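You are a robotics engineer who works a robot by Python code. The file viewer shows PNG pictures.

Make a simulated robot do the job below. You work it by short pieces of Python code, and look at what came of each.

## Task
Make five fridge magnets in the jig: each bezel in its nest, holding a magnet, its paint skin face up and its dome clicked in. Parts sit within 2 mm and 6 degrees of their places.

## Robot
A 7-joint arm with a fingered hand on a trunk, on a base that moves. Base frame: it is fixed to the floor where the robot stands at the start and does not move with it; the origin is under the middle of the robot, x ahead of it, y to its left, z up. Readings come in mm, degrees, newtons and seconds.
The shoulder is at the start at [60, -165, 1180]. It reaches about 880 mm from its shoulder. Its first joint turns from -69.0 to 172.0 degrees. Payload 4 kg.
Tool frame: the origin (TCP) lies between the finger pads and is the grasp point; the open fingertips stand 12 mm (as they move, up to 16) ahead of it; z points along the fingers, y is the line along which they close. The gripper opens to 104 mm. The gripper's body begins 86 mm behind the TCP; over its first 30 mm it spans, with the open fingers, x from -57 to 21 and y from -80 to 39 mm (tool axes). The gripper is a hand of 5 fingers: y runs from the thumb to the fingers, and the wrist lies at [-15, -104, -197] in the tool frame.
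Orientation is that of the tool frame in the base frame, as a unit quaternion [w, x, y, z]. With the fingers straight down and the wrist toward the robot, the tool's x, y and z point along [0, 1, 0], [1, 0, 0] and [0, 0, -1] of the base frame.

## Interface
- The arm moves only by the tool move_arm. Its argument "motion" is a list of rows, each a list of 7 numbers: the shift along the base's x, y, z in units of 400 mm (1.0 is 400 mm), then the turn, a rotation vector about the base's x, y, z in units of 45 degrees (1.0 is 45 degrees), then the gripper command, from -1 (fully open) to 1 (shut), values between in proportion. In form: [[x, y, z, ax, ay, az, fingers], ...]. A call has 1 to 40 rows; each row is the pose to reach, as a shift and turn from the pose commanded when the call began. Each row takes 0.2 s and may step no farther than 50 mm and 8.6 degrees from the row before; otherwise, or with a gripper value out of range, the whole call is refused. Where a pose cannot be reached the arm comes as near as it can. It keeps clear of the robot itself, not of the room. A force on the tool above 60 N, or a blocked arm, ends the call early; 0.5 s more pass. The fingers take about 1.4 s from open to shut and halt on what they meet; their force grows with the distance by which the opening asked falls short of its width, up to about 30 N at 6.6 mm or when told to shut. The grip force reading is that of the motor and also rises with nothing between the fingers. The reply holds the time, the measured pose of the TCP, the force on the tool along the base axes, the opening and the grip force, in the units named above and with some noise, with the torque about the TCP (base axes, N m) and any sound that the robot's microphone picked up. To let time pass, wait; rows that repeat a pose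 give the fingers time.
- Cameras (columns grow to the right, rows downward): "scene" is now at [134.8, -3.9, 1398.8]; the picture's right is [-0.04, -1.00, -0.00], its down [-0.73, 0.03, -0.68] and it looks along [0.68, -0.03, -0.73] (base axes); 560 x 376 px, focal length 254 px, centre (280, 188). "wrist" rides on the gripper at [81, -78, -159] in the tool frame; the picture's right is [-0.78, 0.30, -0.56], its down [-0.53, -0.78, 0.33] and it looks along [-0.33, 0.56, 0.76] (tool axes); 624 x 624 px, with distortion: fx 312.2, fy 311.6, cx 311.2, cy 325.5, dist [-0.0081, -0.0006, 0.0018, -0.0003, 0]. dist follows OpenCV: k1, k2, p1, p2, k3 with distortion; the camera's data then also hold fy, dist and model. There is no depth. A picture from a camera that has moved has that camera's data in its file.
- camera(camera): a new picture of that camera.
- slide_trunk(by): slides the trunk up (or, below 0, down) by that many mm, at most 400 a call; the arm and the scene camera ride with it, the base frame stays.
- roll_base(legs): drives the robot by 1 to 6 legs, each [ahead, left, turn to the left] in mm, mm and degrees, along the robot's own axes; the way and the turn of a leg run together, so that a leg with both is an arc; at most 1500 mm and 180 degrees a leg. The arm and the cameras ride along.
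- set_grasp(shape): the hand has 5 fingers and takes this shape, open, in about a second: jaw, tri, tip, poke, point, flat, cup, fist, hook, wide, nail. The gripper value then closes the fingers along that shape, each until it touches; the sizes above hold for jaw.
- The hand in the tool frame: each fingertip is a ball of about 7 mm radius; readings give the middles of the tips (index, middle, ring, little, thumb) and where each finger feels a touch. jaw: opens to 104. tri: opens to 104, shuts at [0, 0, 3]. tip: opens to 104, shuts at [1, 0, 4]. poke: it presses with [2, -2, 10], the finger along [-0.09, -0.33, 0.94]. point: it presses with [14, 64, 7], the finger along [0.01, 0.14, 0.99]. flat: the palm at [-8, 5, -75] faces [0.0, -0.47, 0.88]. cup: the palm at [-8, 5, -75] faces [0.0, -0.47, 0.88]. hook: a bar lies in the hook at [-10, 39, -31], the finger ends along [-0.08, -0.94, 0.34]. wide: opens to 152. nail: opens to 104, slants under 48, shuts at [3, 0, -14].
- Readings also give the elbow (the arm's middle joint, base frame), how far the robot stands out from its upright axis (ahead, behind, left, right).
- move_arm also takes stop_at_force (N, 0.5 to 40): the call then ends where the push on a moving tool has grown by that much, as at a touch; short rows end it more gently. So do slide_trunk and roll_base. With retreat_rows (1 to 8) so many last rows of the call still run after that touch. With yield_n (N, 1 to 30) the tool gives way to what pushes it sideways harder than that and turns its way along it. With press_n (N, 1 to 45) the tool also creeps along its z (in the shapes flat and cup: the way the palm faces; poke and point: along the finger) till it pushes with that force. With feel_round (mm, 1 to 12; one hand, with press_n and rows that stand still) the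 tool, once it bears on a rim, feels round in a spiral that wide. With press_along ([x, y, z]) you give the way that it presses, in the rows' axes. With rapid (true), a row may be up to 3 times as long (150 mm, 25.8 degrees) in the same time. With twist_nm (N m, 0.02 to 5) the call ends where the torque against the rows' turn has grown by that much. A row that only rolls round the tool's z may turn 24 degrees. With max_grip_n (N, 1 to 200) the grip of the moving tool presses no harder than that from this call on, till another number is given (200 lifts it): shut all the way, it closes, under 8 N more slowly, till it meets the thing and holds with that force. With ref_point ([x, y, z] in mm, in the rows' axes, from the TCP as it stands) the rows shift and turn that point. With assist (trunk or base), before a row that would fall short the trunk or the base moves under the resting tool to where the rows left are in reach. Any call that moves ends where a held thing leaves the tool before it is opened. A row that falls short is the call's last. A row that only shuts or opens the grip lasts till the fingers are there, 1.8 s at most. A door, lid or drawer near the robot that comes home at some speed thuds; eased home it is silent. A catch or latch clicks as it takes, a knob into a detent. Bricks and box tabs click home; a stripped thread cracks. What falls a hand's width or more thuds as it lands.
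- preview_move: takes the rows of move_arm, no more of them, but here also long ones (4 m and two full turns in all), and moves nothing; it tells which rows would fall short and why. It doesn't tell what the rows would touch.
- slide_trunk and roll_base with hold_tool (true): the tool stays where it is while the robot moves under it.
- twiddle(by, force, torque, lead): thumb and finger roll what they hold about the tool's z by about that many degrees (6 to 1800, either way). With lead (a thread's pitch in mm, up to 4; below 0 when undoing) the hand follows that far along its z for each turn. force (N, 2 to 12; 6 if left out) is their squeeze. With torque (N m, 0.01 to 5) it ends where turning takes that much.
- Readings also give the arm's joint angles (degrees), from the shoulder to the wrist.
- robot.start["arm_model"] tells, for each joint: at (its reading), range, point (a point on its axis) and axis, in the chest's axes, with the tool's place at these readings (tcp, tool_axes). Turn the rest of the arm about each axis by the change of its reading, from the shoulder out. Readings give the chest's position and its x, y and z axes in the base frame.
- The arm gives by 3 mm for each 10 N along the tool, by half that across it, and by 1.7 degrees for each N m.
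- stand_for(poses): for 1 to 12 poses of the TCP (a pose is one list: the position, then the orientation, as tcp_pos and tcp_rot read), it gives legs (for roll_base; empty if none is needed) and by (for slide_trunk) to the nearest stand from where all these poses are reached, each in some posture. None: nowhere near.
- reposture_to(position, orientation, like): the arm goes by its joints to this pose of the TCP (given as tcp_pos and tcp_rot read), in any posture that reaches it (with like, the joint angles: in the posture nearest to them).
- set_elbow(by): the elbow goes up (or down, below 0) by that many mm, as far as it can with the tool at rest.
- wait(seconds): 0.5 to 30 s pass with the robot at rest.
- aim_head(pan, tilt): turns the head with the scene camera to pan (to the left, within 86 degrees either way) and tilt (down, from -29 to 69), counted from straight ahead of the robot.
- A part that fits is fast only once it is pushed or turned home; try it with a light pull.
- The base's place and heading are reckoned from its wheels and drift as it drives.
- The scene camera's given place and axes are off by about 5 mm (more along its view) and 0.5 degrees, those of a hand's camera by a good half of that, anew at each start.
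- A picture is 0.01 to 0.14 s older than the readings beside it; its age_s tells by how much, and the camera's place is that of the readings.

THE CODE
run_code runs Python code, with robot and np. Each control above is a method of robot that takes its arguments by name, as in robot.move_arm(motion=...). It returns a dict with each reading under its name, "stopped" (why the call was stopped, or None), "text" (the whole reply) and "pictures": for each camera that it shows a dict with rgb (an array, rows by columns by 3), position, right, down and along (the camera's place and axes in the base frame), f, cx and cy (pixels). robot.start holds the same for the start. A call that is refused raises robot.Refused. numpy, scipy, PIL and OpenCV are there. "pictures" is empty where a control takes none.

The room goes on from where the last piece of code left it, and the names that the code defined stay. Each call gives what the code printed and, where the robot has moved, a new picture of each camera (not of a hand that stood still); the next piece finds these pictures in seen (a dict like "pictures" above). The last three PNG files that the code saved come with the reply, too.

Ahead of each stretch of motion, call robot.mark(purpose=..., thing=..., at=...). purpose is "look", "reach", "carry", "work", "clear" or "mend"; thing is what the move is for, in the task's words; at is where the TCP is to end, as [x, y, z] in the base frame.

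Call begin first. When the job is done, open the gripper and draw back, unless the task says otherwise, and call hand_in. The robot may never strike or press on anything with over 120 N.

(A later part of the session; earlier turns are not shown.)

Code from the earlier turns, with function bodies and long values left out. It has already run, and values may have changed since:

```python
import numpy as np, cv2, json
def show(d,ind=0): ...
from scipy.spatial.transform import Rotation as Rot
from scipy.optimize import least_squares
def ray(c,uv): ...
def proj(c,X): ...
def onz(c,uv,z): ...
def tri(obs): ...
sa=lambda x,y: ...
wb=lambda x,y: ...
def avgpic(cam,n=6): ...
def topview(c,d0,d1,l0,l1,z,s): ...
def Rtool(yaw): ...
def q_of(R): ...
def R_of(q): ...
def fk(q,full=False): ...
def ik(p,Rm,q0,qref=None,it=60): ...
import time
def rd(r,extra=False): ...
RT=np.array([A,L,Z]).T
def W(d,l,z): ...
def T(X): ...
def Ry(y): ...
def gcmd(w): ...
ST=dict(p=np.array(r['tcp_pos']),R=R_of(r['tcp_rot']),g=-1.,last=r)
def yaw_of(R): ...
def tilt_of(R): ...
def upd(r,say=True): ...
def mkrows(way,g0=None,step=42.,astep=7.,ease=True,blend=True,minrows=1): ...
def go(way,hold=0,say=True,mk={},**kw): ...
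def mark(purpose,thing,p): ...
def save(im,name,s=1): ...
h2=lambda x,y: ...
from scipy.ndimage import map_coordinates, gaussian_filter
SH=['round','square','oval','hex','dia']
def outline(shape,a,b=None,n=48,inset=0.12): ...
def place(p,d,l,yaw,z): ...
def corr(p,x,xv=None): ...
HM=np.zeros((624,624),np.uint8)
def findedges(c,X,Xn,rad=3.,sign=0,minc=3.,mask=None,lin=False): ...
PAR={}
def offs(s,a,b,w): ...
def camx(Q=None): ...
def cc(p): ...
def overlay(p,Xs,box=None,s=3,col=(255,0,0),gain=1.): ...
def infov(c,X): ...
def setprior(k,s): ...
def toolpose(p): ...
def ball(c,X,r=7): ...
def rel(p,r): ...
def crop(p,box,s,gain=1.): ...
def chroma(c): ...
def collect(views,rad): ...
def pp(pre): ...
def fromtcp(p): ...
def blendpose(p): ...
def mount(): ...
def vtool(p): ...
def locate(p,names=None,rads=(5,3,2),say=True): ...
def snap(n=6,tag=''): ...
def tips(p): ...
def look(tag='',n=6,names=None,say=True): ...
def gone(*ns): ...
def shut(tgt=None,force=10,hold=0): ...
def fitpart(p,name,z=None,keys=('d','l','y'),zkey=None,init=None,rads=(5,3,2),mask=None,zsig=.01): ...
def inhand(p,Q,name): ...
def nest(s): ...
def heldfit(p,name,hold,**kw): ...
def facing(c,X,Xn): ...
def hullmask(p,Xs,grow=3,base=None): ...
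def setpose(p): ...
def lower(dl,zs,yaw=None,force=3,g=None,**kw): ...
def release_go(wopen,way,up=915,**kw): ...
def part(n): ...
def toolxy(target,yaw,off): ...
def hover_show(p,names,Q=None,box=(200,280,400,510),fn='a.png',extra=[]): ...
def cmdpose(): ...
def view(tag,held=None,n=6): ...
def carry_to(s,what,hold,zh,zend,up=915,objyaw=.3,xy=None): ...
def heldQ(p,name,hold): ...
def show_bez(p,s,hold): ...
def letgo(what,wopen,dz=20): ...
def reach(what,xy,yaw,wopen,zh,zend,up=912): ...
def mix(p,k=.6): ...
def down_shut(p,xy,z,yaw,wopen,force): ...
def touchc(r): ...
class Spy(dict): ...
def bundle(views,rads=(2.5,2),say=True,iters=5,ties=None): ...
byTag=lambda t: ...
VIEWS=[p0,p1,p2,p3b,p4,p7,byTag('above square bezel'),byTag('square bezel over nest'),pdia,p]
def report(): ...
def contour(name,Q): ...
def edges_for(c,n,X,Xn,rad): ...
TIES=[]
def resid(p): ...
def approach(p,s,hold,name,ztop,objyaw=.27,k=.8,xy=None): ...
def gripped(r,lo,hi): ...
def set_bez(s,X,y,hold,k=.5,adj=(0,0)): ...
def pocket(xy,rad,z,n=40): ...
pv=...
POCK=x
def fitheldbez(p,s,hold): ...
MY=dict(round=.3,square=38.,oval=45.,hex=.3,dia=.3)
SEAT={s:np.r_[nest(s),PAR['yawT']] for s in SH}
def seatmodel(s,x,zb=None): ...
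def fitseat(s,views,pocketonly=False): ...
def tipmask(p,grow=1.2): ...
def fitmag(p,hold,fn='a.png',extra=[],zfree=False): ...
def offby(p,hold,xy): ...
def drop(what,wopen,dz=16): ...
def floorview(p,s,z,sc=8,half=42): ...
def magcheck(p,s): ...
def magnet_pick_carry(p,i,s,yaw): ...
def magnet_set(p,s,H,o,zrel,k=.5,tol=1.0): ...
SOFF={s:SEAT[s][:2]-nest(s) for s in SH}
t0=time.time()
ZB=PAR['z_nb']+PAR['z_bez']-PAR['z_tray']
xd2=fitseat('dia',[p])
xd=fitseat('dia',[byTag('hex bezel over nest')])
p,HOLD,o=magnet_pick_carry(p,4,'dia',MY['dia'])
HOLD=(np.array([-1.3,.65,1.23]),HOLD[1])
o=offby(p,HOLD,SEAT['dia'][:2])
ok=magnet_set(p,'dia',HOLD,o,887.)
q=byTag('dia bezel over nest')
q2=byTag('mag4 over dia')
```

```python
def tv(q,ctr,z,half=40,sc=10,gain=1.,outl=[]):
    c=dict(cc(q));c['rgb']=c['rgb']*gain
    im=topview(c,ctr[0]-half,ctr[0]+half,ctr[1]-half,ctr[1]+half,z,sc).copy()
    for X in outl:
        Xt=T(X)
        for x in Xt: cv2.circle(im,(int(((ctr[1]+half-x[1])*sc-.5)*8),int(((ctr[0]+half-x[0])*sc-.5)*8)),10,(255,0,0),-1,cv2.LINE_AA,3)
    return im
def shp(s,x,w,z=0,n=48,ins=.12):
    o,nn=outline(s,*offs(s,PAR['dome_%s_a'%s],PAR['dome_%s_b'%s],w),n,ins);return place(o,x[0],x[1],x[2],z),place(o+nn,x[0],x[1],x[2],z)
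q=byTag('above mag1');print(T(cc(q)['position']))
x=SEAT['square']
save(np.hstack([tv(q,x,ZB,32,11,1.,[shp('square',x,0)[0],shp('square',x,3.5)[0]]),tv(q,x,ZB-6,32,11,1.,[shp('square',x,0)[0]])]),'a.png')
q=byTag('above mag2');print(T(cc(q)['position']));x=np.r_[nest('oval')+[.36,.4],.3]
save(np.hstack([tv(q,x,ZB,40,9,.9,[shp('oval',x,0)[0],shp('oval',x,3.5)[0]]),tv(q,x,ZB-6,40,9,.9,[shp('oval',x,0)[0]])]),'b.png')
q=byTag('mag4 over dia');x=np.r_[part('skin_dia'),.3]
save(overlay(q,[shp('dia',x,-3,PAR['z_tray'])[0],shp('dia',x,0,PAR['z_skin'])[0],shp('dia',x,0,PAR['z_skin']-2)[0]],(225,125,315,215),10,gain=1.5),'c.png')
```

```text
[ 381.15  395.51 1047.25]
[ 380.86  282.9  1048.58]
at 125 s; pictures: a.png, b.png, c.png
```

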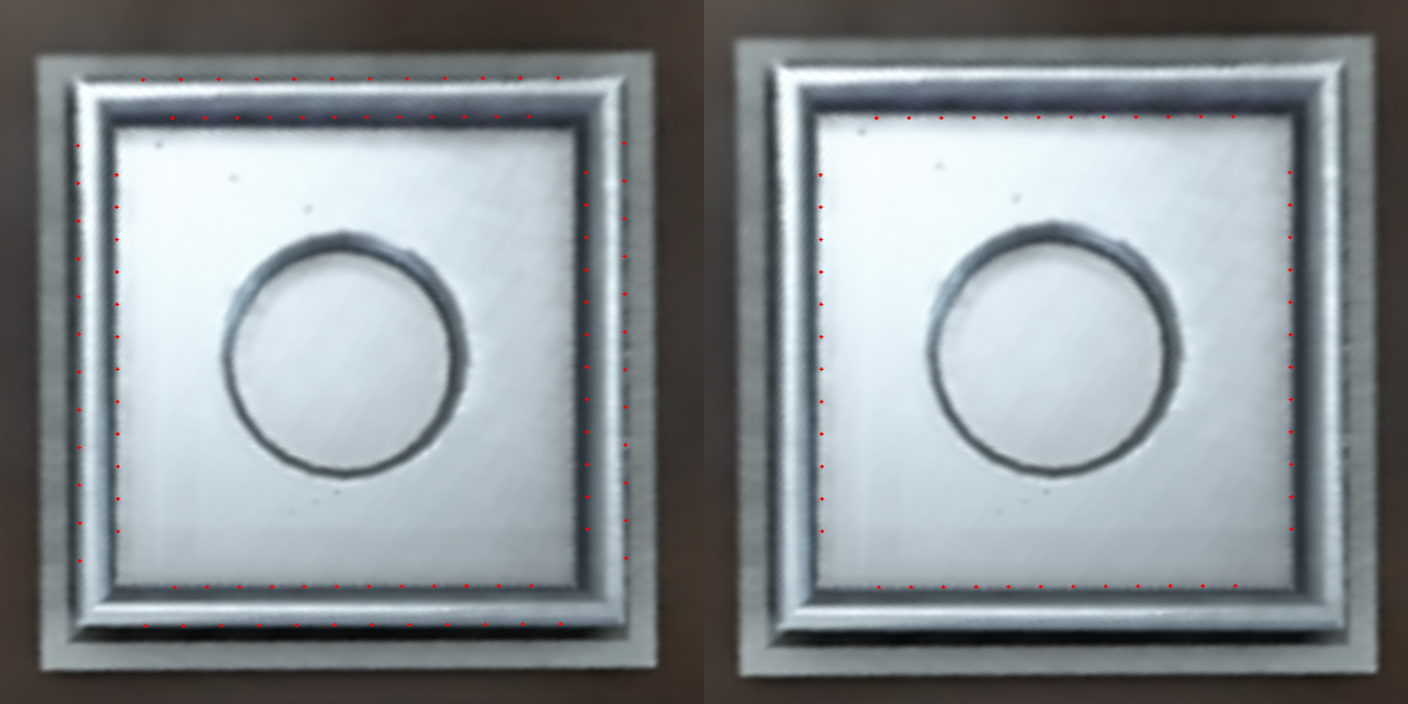

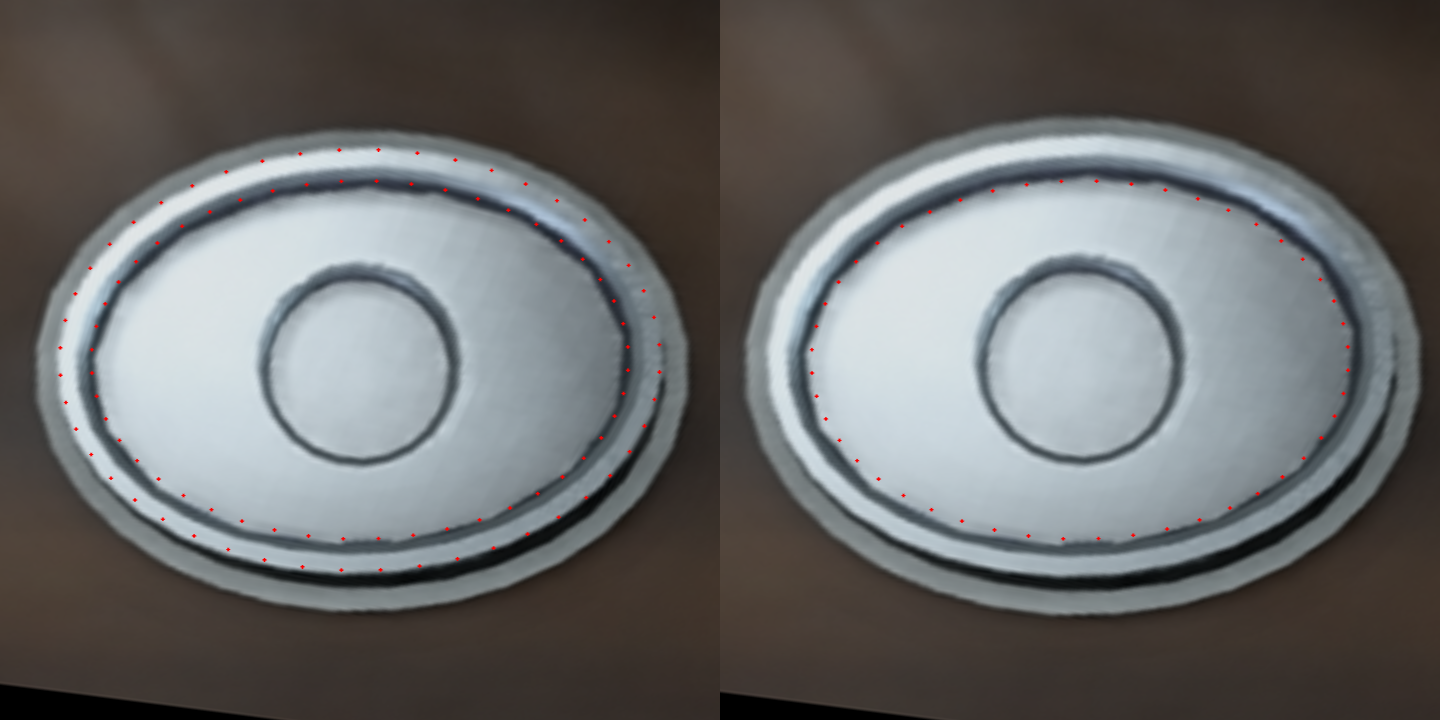

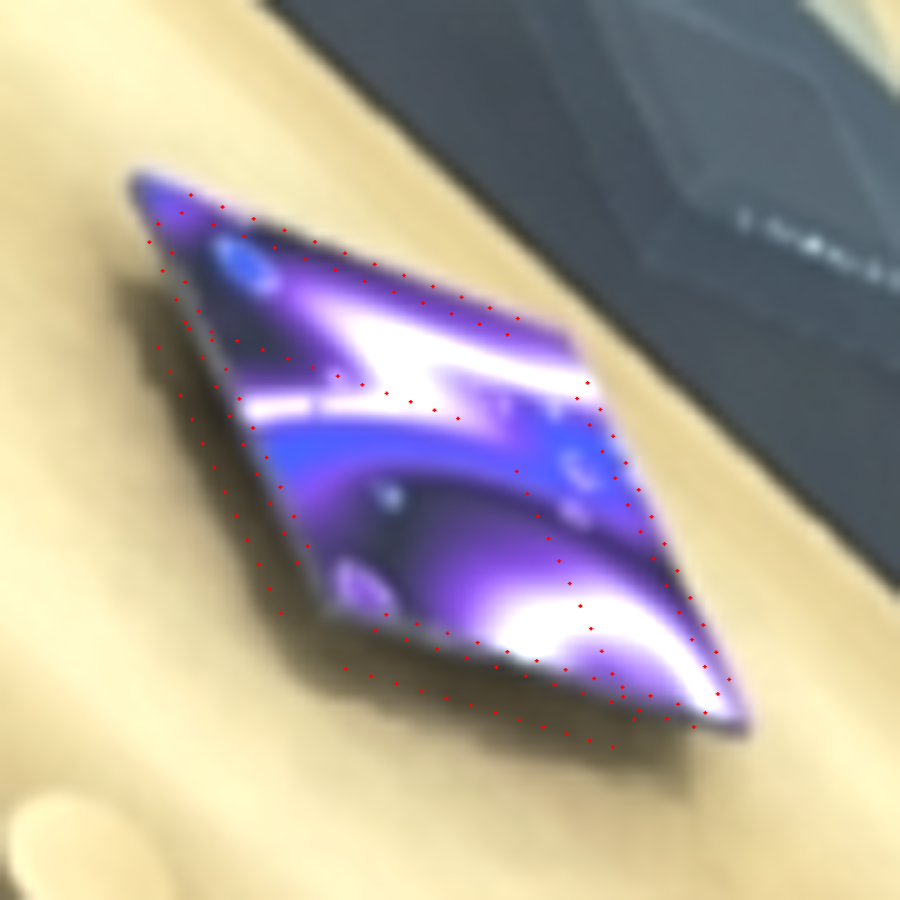

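```python
def seat_obs(c,s,x,zb,fl,rad):
    ob=[]
    X,Xn=shp(s,x,fl[0],zb-fl[1],60,.1);idx,e,nn,st=findedges(c,X,Xn,rad,-1,minc=5);ok=(facing(c,X[idx],Xn[idx])<-.05)&infov(c,X[idx]);ob.append((idx[ok],e[ok],nn[ok]))
    X,Xn=pocket(x[:2],POCK[0],zb-POCK[1]);idx,e,nn,st=findedges(c,X,Xn,rad,1,minc=5);ok=(facing(c,X[idx],Xn[idx])>-.05)&infov(c,X[idx]);ob.append((idx[ok],e[ok],nn[ok]))
    return ob
def seat_res(c,s,x,zb,fl,ob):
    M=[shp(s,x,fl[0],zb-fl[1],60,.1)[0],pocket(x[:2],POCK[0],zb-POCK[1])[0]]
    return np.concatenate([((proj(c,m[i])-e)*nn).sum(1) if len(i) else [] for m,(i,e,nn) in zip(M,ob)])
FL=np.array([.3,6.])
for q,s in pv: locate(q,say=False,rads=(2,1.5))
for rad in(2,1.5):
    cs=[(dict(cc(q),mask=HM),s,np.r_[part('bez_'+s),PAR['yawT']]) for q,s in pv]
    obs=[seat_obs(c,s,x,PAR['z_bez'],FL,rad) for c,s,x in cs]
    f=lambda fl:np.concatenate([seat_res(c,s,x,PAR['z_bez'],fl,[ob[0],([],0,0)]) for (c,s,x),ob in zip(cs,obs)])
    FL=least_squares(f,FL,loss='cauchy',f_scale=.3).x;print('floor',FL,np.median(abs(f(FL))),len(f(FL)))
def fitseat2(s,views,say=True):
    x=SEAT[s].copy()
    for rad in(2.5,1.5):
        cs=[dict(cc(q),mask=q.get('mask2',HM)) for q in views];obs=[seat_obs(c,s,x,ZB,FL,rad) for c in cs]
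        f=lambda v:np.concatenate([seat_res(c,s,v,ZB,FL,ob) for c,ob in zip(cs,obs)]+[[(v[2]-PAR['yawT'])*.15]])
        x=least_squares(f,x,loss='cauchy',f_scale=.3).x
    if say: print(s,[q['tag'] for q in views],'off',x[:2]-nest(s),'yaw %.2f'%x[2],len(f(x)),'%.2f'%np.median(abs(f(x))))
    return x
for s,tags in dict(round=['square bezel over nest','above mag1','mag1 over square','above mag0'],square=['oval bezel over nest','above mag2','above mag1','mag0 over round','after mag round'],oval=['mag1 over square','after mag square','mag3 over hex','after mag hex'],hex=['mag2 over oval','above mag3','mag4 over dia','after mag dia'],dia=['hex bezel over nest','above mag4']).items():
    for t in tags: locate(byTag(t),say=False,rads=(2,1.5));fitseat2(s,[byTag(t)])
    SEAT[s]=fitseat2(s,[byTag(t) for t in tags])
```

```text
floor [0.57 6.89] 0.2476052343411135 279
floor [0.55 6.85] 0.228246029421712 272
round ['square bezel over nest'] off [-0.52 -0.51] yaw 0.27 54 0.26
round ['above mag1'] off [-0.25 -0.71] yaw 0.27 43 0.18
round ['mag1 over square'] off [-0.45 -0.7 ] yaw 0.27 53 0.23
round ['above mag0'] off [-0.28 -0.29] yaw 0.11 49 0.24
round ['square bezel over nest', 'above mag1', 'mag1 over square', 'above mag0'] off [-0.3  -0.47] yaw 0.24 192 0.27
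square ['oval bezel over nest'] off [-0.15  0.25] yaw -0.06 51 0.14
square ['above mag2'] off [-0.03  0.24] yaw -0.08 51 0.18
square ['above mag1'] off [0.19 0.62] yaw 0.08 49 0.31
square ['mag0 over round'] off [-0.37  0.39] yaw -0.16 35 0.06
square ['after mag round'] off [-0.33  0.42] yaw -0.11 32 0.06
square ['oval bezel over nest', 'above mag2', 'above mag1', 'mag0 over round', 'after mag round'] off [-0.11  0.33] yaw -0.23 212 0.19
oval ['mag1 over square'] off [-0.52 -0.3 ] yaw 1.51 46 0.11
oval ['after mag square'] off [-0.56 -0.28] yaw 1.24 45 0.10
oval ['mag3 over hex'] off [-0.61 -0.57] yaw 1.51 54 0.15
oval ['after mag hex'] off [-0.54 -0.54] yaw 1.34 54 0.14
oval ['mag1 over square', 'after mag square', 'mag3 over hex', 'after mag hex'] off [-0.56 -0.45] yaw 1.81 196 0.18
hex ['mag2 over oval'] off [-0.05  0.13] yaw 0.70 48 0.34
hex ['above mag3'] off [-0.04 -0.37] yaw 1.20 40 0.17
hex ['mag4 over dia'] off [-0.55 -0.33] yaw 0.74 51 0.09
hex ['after mag dia'] off [-0.49 -0.28] yaw 0.72 51 0.12
hex ['mag2 over oval', 'above mag3', 'mag4 over dia', 'after mag dia'] off [-0.44 -0.28] yaw 0.98 182 0.24
dia ['hex bezel over nest'] off [-0.62  0.35] yaw 0.27 48 0.18
dia ['above mag4'] off [-0.54  0.2 ] yaw 0.26 43 0.19
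dia ['hex bezel over nest', 'above mag4'] off [-0.55  0.25] yaw 0.24 82 0.18
at 125 s; pictures: none, as the robot has not moved
```

```python
PIN=np.array([0,-.8])
b=toolxy(part('skin_square'),.3,PIN)
r=reach('square paint skin',b,.3,55,886,872,up=902)
p=view('above square skin');Q=fitpart(p,'skin_square');print(b);VIEWS.append(p)
def down_to(p,xy,z,yaw,wopen):
    mix(p);return go([((xy[0],xy[1],z),yaw,gcmd(wopen))],mk=dict(minrows=3),hold=1)
if np.linalg.norm(T(ST['p'])[:2]-b)<3.5:
    r=down_to(p,b,872.3,.3,51)
    p=view('at square skin');Q=fitpart(p,'skin_square')
    hover_show(p,['skin_square'],Q,extra=[ball(cc(p),x) for x in tips(p)[::4]])
```

```text
t 126.5 stop: None | tcp [559.02  81.19 885.  ] yaw 0.49 tilt [0.32 0.07] F [ 0.98 -0.2  -0.2 ] w 53.5 g 0.0 tips [0.0, 34.9, 3.4] [-0.1, -35.8, 3.2]
   >> joints allow a turn about the tool's z of: [160.0, -10.0]
seen tool [558.67  81.99 884.76] yaw 0.55 tilt [0.18 0.13] n 309 med 0.16 xv [-0.02 -0.09 -0.05 -0.06 -0.34  0.14]
   seen-cmd [-1.69  0.78 -1.34] reading-cmd [-1.33 -0.03 -1.1 ]
skin_square fit [559.14  81.11   0.33 869.07] n 22 med 0.13
[559.93  81.23]
t 127.4 stop: None | tcp [560.77  81.24 873.1 ] yaw 0.39 tilt [ 0.26 -0.02] F [0.01 0.45 0.5 ] w 50.7 g 0.0 tips [0.4, 32.5, 3.9] [0.1, -33.3, 3.0]
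   >> joints allow a turn about the tool's z of: [160.0, -10.0]
seen tool [560.82  81.73 873.07] yaw 0.33 tilt [ 0.13 -0.1 ] n 293 med 0.17 xv [-0.02  0.01 -0.03 -0.1   0.06 -0.1 ]
   seen-cmd [ 0.43  1.2  -0.09] reading-cmd [ 0.38  0.72 -0.05]
skin_square fit [559.19  79.94  -0.15 869.07] n 11 med 0.08
at 127 s; pictures: scene, wrist, a.png
```

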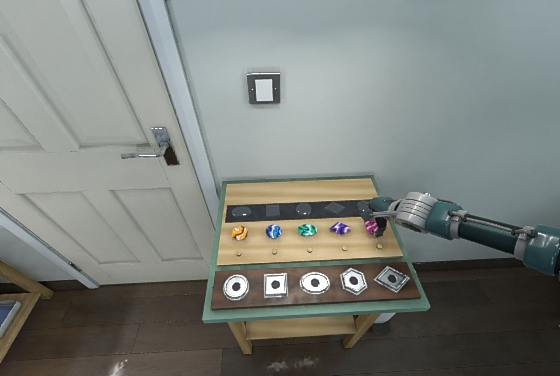

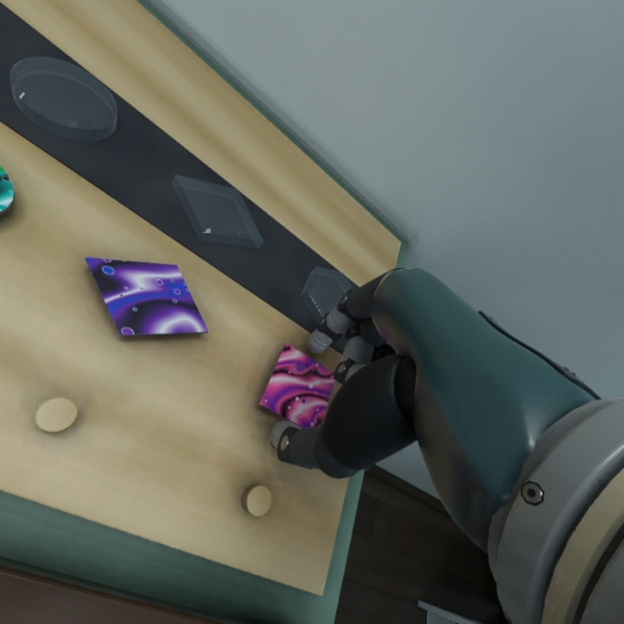

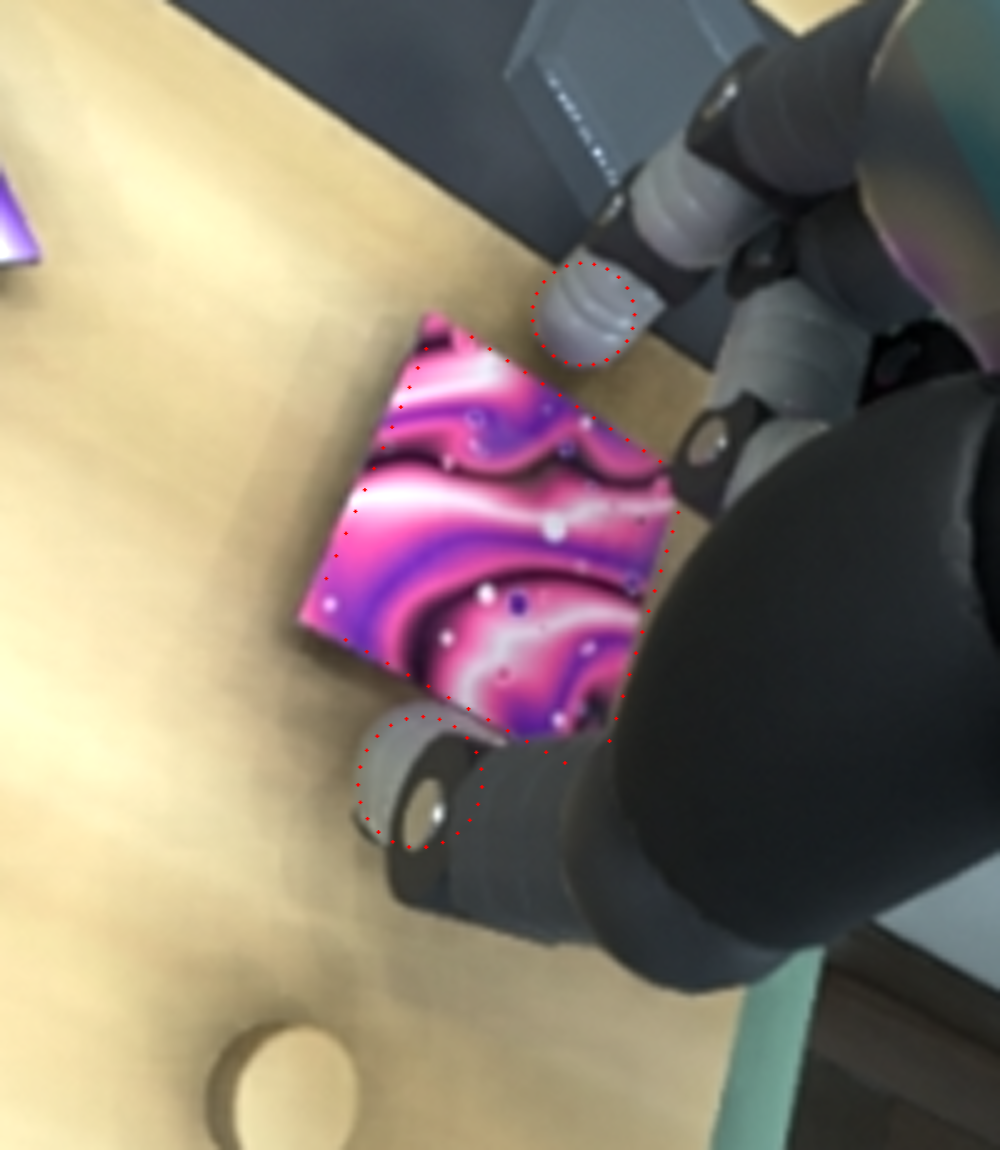

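```python
TPL={}
def inside(s,inset,step=.5):
    g=np.mgrid[-40:40:step,-40:40:step].reshape(2,-1).T
    o,nn=outline(s,*offs(s,PAR['skin_%s_a'%s],PAR['skin_%s_b'%s],-inset),96,0)
    return g[(((g[:,None]-o[None])*nn[None]).sum(2)<=0).all(1)]
def sample(p,uv,sig=.6):
    key='blur%.1f'%sig
    if key not in p: p[key]=cv2.GaussianBlur(p['rgb'].astype(np.float32),(0,0),sig)
    return np.stack([map_coordinates(p[key][...,k],[uv[:,1],uv[:,0]],order=1,mode='nearest') for k in range(3)],1)
def visible(uv,m):
    ok=(uv>2).all(1)&(uv<621).all(1);ok[ok]=m[uv[ok,1].round().astype(int),uv[ok,0].round().astype(int)]==0;return ok
def maketpl(s,p):
    g=inside(s,1.2);uv=proj(cc(p),place(g,*part('skin_'+s),PAR['skin_%s_y'%s],PAR['z_skin']));ok=visible(uv,HM)
    TPL[s]=(g[ok],{sg:sample(p,uv[ok],sg) for sg in(2.,.7)});print('template',s,ok.sum(),'of',len(g))
def skinpts(g,x):
    Rm=Rot.from_euler('zxy',[x[3],x[4],x[5]],degrees=True).as_matrix()
    return (np.c_[g,np.zeros(len(g))]@Rm.T+x[:3])@RT.T
def fitskin(p,s,x0,sig=(3,3,.01,5,.01,.01),mask=None,say=True):
    g,V=TPL[s];c=cc(p);x0=np.array(x0,float);x=x0.copy();m=HM if mask is None else mask
    for sg in(2.,.7):
        ok=visible(proj(c,skinpts(g,x)),m);v=V[sg][ok];vn=(v-v.mean(0))/v.std(0).mean()
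        def res(x,raw=False):
            w=sample(p,proj(c,skinpts(g[ok],x)),sg);w=(w-w.mean(0));w/=w.std(0).mean();e=(w-vn).ravel()
            if raw: return e
            e=e/.25;return np.r_[np.sign(e)*np.sqrt(np.log1p(e*e))*.15,(x-x0)/np.array(sig)]
        x=least_squares(res,x,x_scale=np.minimum(sig,1.),diff_step=None,jac=lambda x:np.array([(res(x+np.eye(6)[j]*.05)-res(x-np.eye(6)[j]*.05))/.1 for j in range(6)]).T,max_nfev=20).x
    if say: print('skin',s,x,'n',ok.sum(),'rms %.2f'%res(x,True).std())
    return x
def skinout(s,x): return skinpts(outline(s,PAR['skin_%s_a'%s],PAR['skin_%s_b'%s],48,.05)[0],x)
def skin0(s): return np.r_[part('skin_'+s),PAR['z_skin'],PAR['skin_%s_y'%s],0,0]
maketpl('square',byTag('above square skin'))
x=fitskin(p,'square',skin0('square'));x=fitskin(p,'square',skin0('square'),sig=(3,3,3,5,10,10));print(skin0('square'))
here=T(ST['p'])
r=shut((here[0]-.5,here[1]-.4,here[2]-.9),5);gone('skin_square')
pg=view('gripped square skin',held=(32,32,2,8))
xg=fitskin(pg,'square',skin0('square'));x6=fitskin(pg,'square',skin0('square'),sig=(3,3,3,5,10,10))
hover_show(pg,[],extra=[skinout('square',xg)])
```

```text
template square 6245 of 6561
skin square [559.12  81.2  869.07   0.3    0.     0.  ] n 5944 rms 0.14
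skin square [559.18  81.14 868.91   0.39   0.68  -0.  ] n 5995 rms 0.14
[559.13  81.22 869.07   0.28   0.     0.  ]
t 128.9 stop: None | tcp [560.33  81.7  872.2 ] yaw 0.39 tilt [ 0.1  -0.06] F [ 0.36 -0.05  1.1 ] w 40.1 g 4.5 tips [0.2, 26.1, 4.6] [-0.1, -28.1, 2.9]
   >> touch: [[-0.2, 20.9, 3.8], -, -, -, [0.1, -22.1, 4.2]]
   >> joints allow a turn about the tool's z of: [160.0, -10.0]
seen tool [559.8   81.56 872.3 ] yaw 0.31 tilt [ 0.1  -0.09] n 282 med 0.16 xv [ 0.04  0.06  0.03  0.54  0.09 -0.05]
   seen-cmd [-0.16  1.22 -0.36] reading-cmd [ 0.38  1.35 -0.45]
skin square [559.62  81.14 869.07   0.73   0.    -0.  ] n 5835 rms 0.16
skin square [559.56  81.19 869.18   0.85   0.6   -0.27] n 5881 rms 0.16
at 129 s; pictures: scene, wrist, a.png
```

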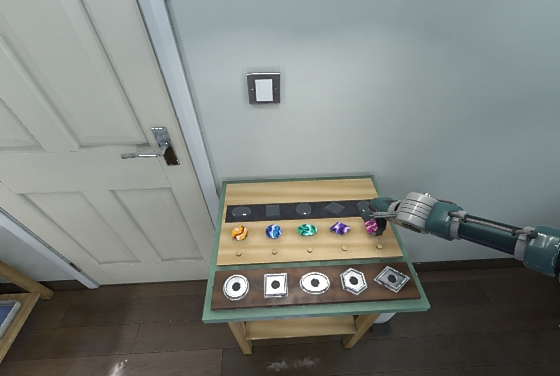

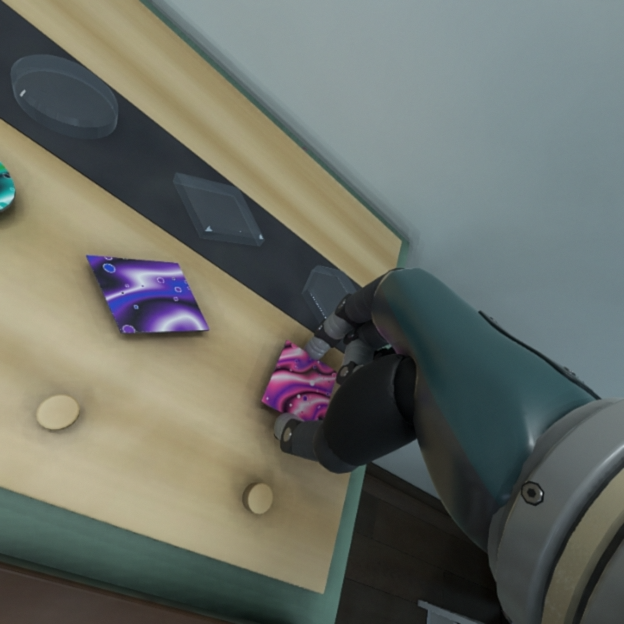

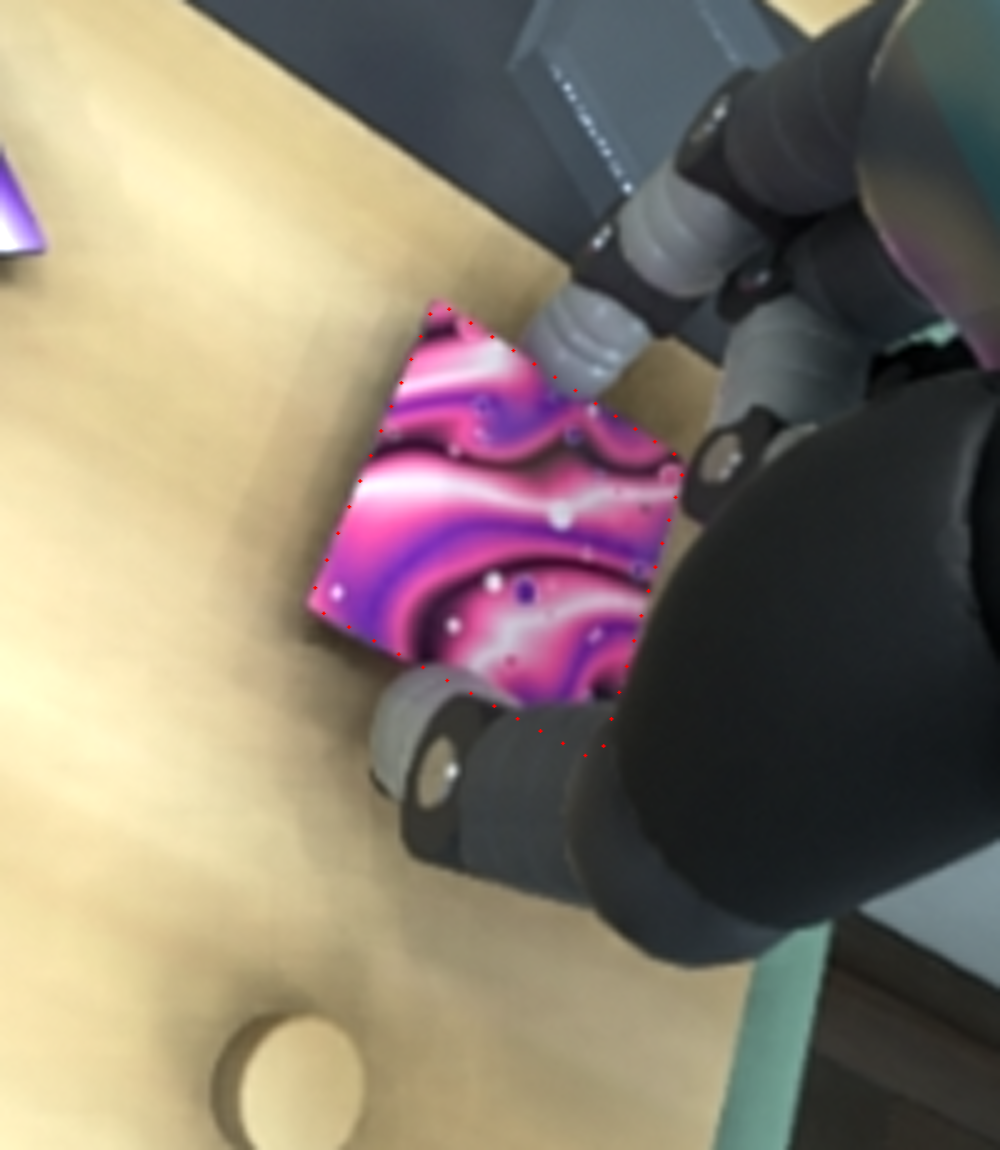

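```python
def skinhold(p,x):
    t,Rm=vtool(p);return Rm.T@(W(*x[:3])-t),x[3]-yaw_of(Rot.from_matrix(Rm))
def skinheld(p,s,H,fn='a.png'):
    t,Rm=vtool(p);x0=np.r_[T(t+Rm@H[0]),H[1]+yaw_of(Rot.from_matrix(Rm)),0,0]
    x=fitskin(p,s,x0,sig=(3,3,.4,5,10,10));e=np.r_[x[:2]-SEAT[s][:2],x[3]-SEAT[s][2]]
    print('   moved in hand',x-x0,'| off',e)
    save(overlay(p,[skinout(s,x),shp(s,SEAT[s],3.5,ZB-.3)[0]],box=(215,310,375,480),s=6,gain=1.4),fn);return x,e
HOLD=skinhold(pg,xg);print(HOLD)
r=carry_to('square','square paint skin',HOLD,893,890,up=905,xy=SEAT['square'][:2],objyaw=SEAT['square'][2])
p=view('square skin over bezel',held=(26,26,2,8));x,e=skinheld(p,'square',HOLD)
```

```text
(array([-0.42, -0.18,  3.22]), np.float64(0.4151943195332512))
t 130.9 stop: stopped in row 8: the held thing left the tool; the commanded pose is now the measured one | tcp [462.16 256.85 904.2 ] yaw -0.43 tilt [-0.19  0.12] F [ 0.22 -0.   -0.2 ] w 22.2 g 0.1 tips [-0.1, 18.4, 3.9] [0.1, -18.9, 2.6]
   >> joints allow a turn about the tool's z of: [100.0, -50.0]
   >> stopped in row 8: the held thing left the tool; the commanded pose is now the measured one
seen tool [462.27 258.81 904.52] yaw -0.39 tilt [-0.26 -0.02] n 494 med 0.11 xv [-0.02 -0.01 -0.05 -0.07 -0.46 -0.36]
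   seen-cmd [ 0.86 -0.88 -0.23] reading-cmd [ 0.75 -2.84 -0.55]
skin square [455.1  263.49 901.04   1.59  36.52  -3.61] n 5956 rms 1.06
   moved in hand [-6.98  5.1  -0.26  1.56 36.52 -3.61] | off [  59.51 -117.25    1.82]
at 132 s; pictures: scene, wrist, a.png
```

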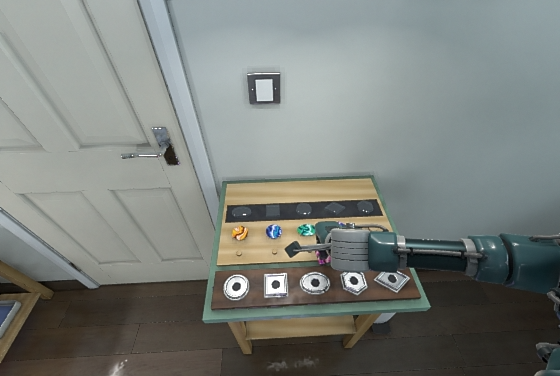

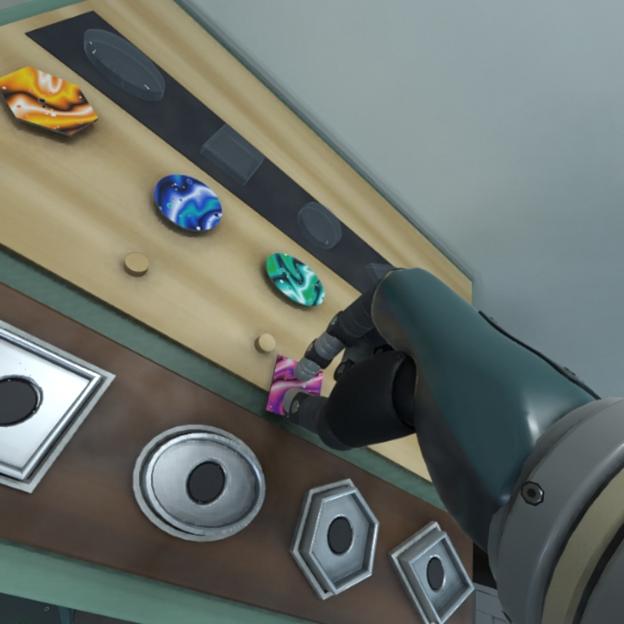

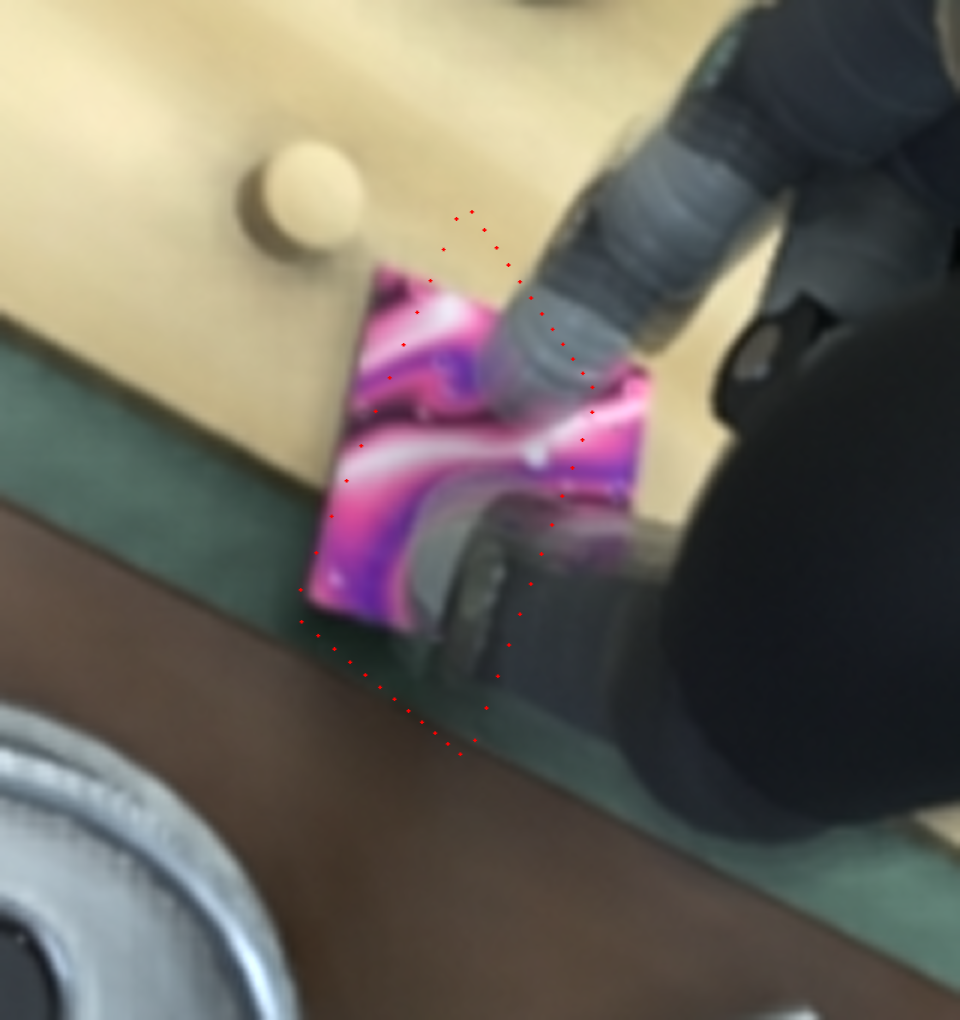

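```python
p=view('skin dropped',held=(30,30,20,50),n=10)
c=cc(p)
cor=[T(onz(c,uv,860.8)[0]) for uv in [(215+377/6,310+265/6),(215+652/6,310+368/6),(215+310/6,310+605/6)]];print(np.array(cor))
ctr=(cor[1]+cor[2])/2;e1=cor[0]-cor[2];yw=np.degrees(np.arctan2(e1[1],e1[0]));print(ctr,yw)
m=np.zeros_like(HM);cv2.fillPoly(m,[np.array([[293,380],[296,358],[315,335],[345,300],[624,300],[624,624],[280,450],[280,398],[292,388],[322,390],[326,368],[312,383]])],1)
xs=fitskin(p,'square',[ctr[0],ctr[1],860.8,yw,0,0],sig=(3,3,1,5,5,5),mask=m)
xs3=fitskin(p,'square',[ctr[0],ctr[1],860.8,yw,0,0],mask=m)
save(overlay(p,[skinout('square',xs)],box=(240,320,360,450),s=8,gain=1.3),'a.png')
save(tv(p,xs,860.8,60,8),'b.png')
print('tray near edge',PAR['tray_d']-PAR['tray_b'])
```

```text
seen tool [462.24 258.78 904.61] yaw -0.40 tilt [-0.24 -0.03] n 506 med 0.11 xv [-0.03 -0.   -0.04  0.06 -0.48 -0.59]
   seen-cmd [ 0.82 -0.91 -0.14] reading-cmd [ 0.75 -2.84 -0.55]
[[492.37 267.06 860.8 ]
 [501.14 224.05 860.8 ]
 [449.77 258.06 860.8 ]]
[475.45 241.06 860.8 ] 11.931607744487582
skin square [475.37 242.06 860.5    8.04  -1.76   4.25] n 2758 rms 0.52
skin square [475.05 242.26 860.8    8.52  -0.     0.  ] n 2774 rms 0.60
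tray near edge 463.2638716294839
at 132 s; pictures: scene, wrist, a.png, b.png
```

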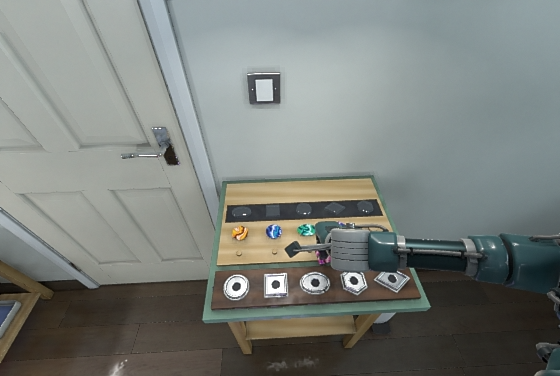

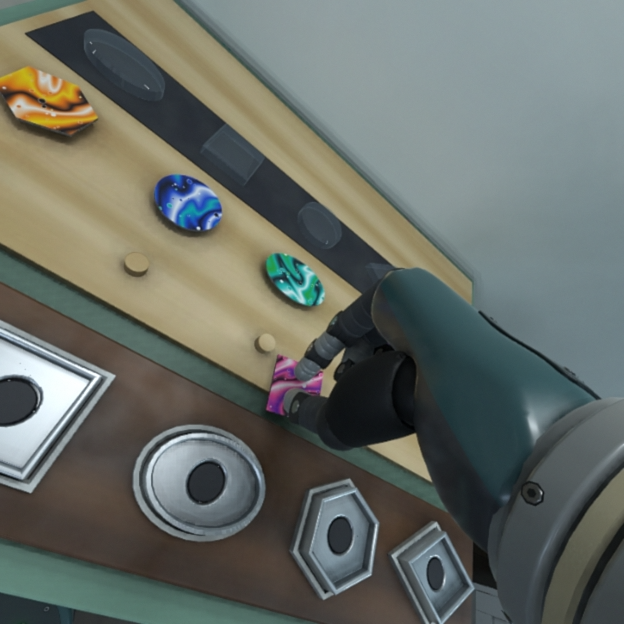

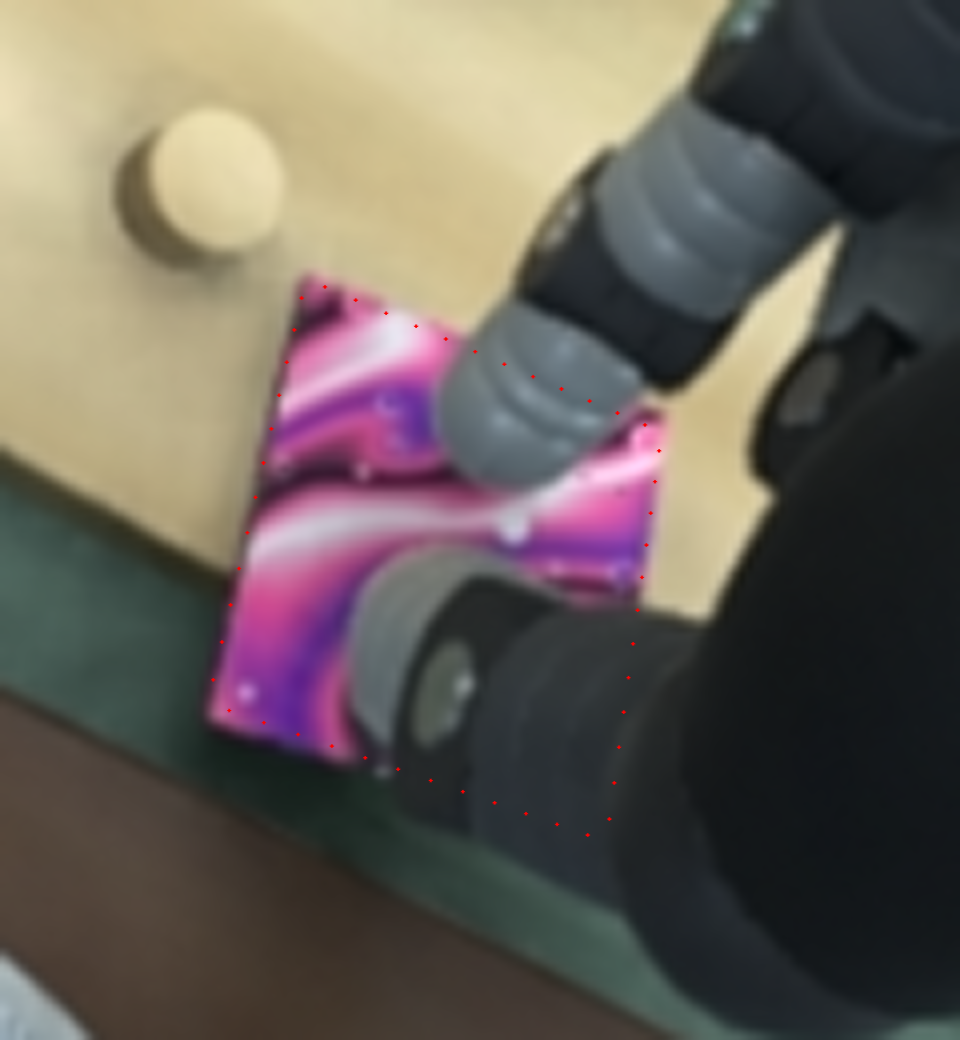

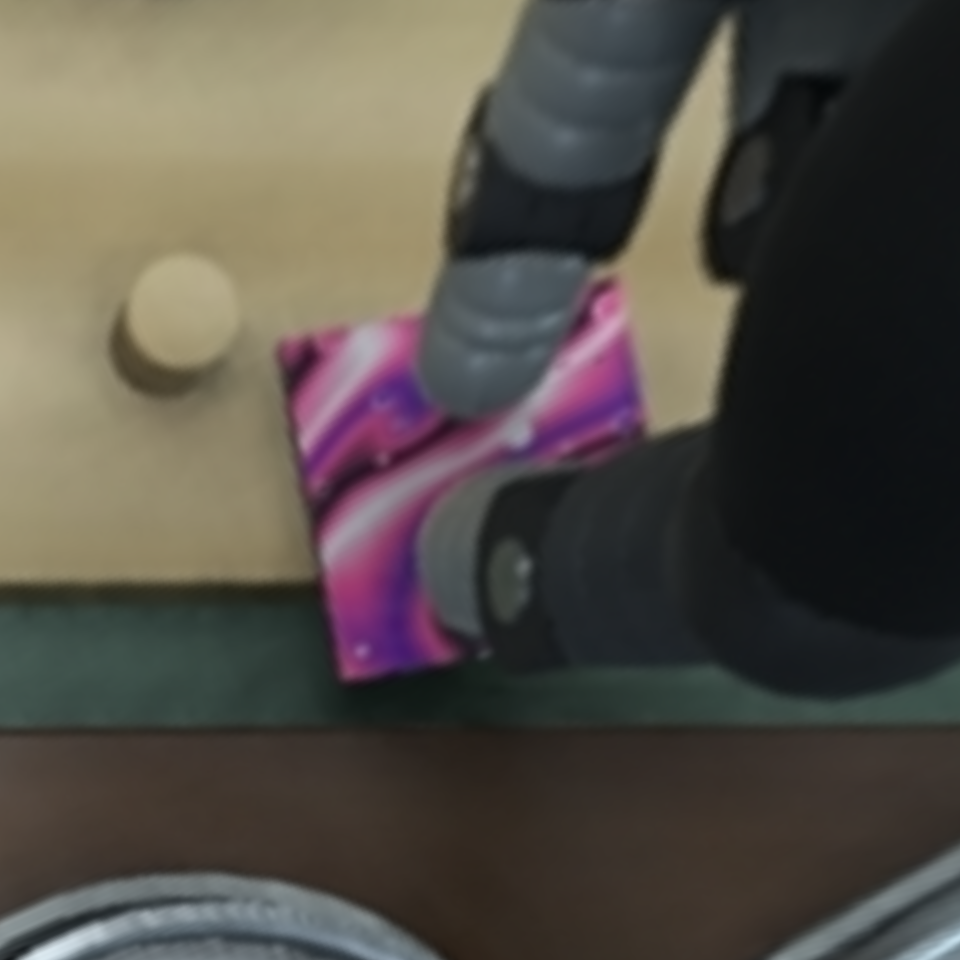

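```python
xs=np.array([475.4,241.6,860.8,10.8,0,0]);m=cv2.dilate(m,np.ones((5,5),np.uint8))
g,V=TPL['square'];TPLkeep=TPL['square']
xs=fitskin(p,'square',xs,sig=(1,1,.01,1,.01,.01),mask=m)
ST['p']=cmdpose()
def prev(way):
    rows=[]
    for pos,y in way:
        rv=np.degrees((Ry(y)*ST['R'].inv()).as_rotvec());rows.append([*map(float,(W(*pos)-ST['p'])/400),*map(float,rv/45),ST['g']])
    return robot.preview_move(motion=rows)['text']
for y,y2 in((-79.5,-90),(100.5,90),(-79.5,0),(100.5,0)):
    print(y,y2,prev([((475,242,895),y/2),((475,242,885),y),((475,242,858),y),((475,242,900),y),((395.6,380.7,900),y2),((395.6,380.7,878),y2)]).split('fingertips')[0])
```

```text
skin square [475.18 242.28 860.8    9.96  -0.     0.  ] n 2026 rms 0.40
-79.5 -90 would fall short: row 5, 6 (row 5: joint 6, 7 at its end (1 is at the shoulder); short by 59.0 mm and 4.0 degrees; another posture of the arm reaches the last pose; with assist the robot looks for a place from which the rows are in reach)

100.5 90 every row is in reach

-79.5 0 every row is in reach

100.5 0 every row is in reach
at 132 s; pictures: scene, wrist
```

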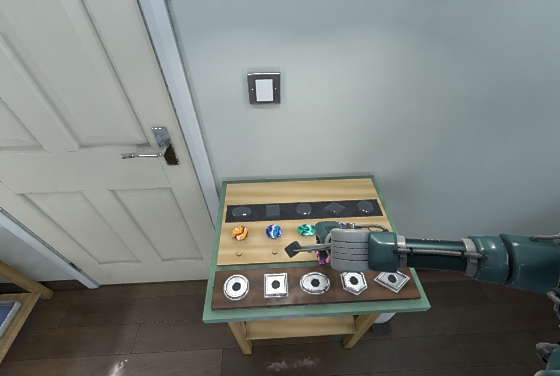

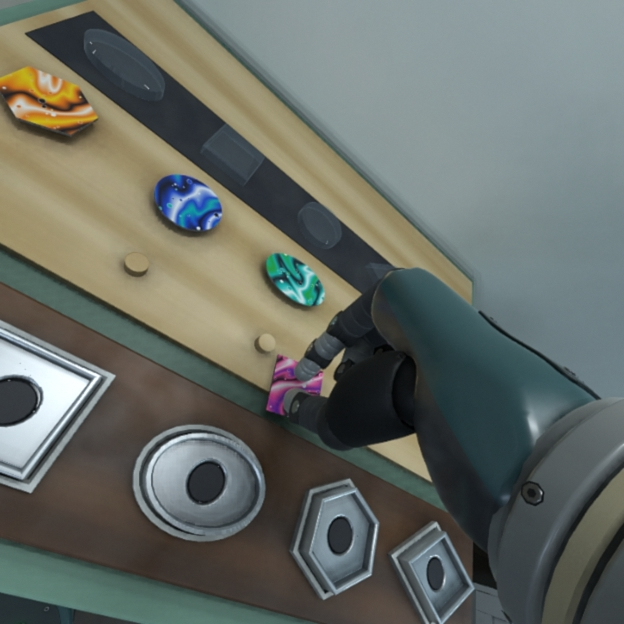

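```python
mark('mend','fallen square paint skin',(475.2,242.2,858))
r=upd(robot.set_grasp(shape='nail'));ST['g']=-1
ST['p']=cmdpose()
r=go([((475.2,242.2,880),100.2,-.16)],hold=3);print(r['fingertips'],r['joint angles'])
p=view('nail above fallen skin',held=(30,30,10,30))
xs=fitskin(p,'square',xs,sig=(3,3,.01,5,.01,.01));x6=fitskin(p,'square',xs,sig=(3,3,3,5,10,10))
save(overlay(p,[skinout('square',xs)]+[ball(cc(p),x) for x in tips(p)[::4]],box=(220,300,380,480),s=6,gain=1.5),'a.png')
```

```text
t 132.4 stop: None | tcp [463.48 257.8  904.7 ] yaw -0.43 tilt [-0.32 -0.07] F [ 0.53 -0.19  1.1 ] w 93.9 g 0.2 tips [0.2, 51.0, 4.9] [-0.1, -58.1, 2.0]
t 137.2 stop: None | tcp [474.   241.87 879.  ] yaw 100.35 tilt [-0.1   0.69] F [-0.32 -0.48 -0.3 ] w 60.3 g 0.0 tips [-0.4, 36.7, -3.6] [0.0, -37.5, -6.0]
   >> mean force: [-0.11, 0.21, -0.02]
   >> joints allow a turn about the tool's z of: [30.0, -130.0]
[[-0.4, 36.7, -3.6], [-8.9, -3.8, -46.6], [-24.8, -7.0, -55.7], [-36.5, -8.1, -62.7], [0.0, -37.5, -6.0]] [75.6, 50.9, -105.4, 89.8, 122.3, -50.2, -82.3]
seen tool [473.55 242.81 878.76] yaw 100.27 tilt [-0.14  0.72] n 262 med 0.17 xv [ 0.03  0.01  0.04  0.55 -0.14  0.45]
   seen-cmd [ 0.32  0.64 -0.44] reading-cmd [ 0.77 -0.29 -0.21]
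skin square [475.64 242.12 860.8   10.31   0.     0.  ] n 5721 rms 0.31
skin square [475.3  241.59 861.76  10.73   0.27   0.89] n 5702 rms 0.31
at 137 s; pictures: scene, wrist, a.png
```

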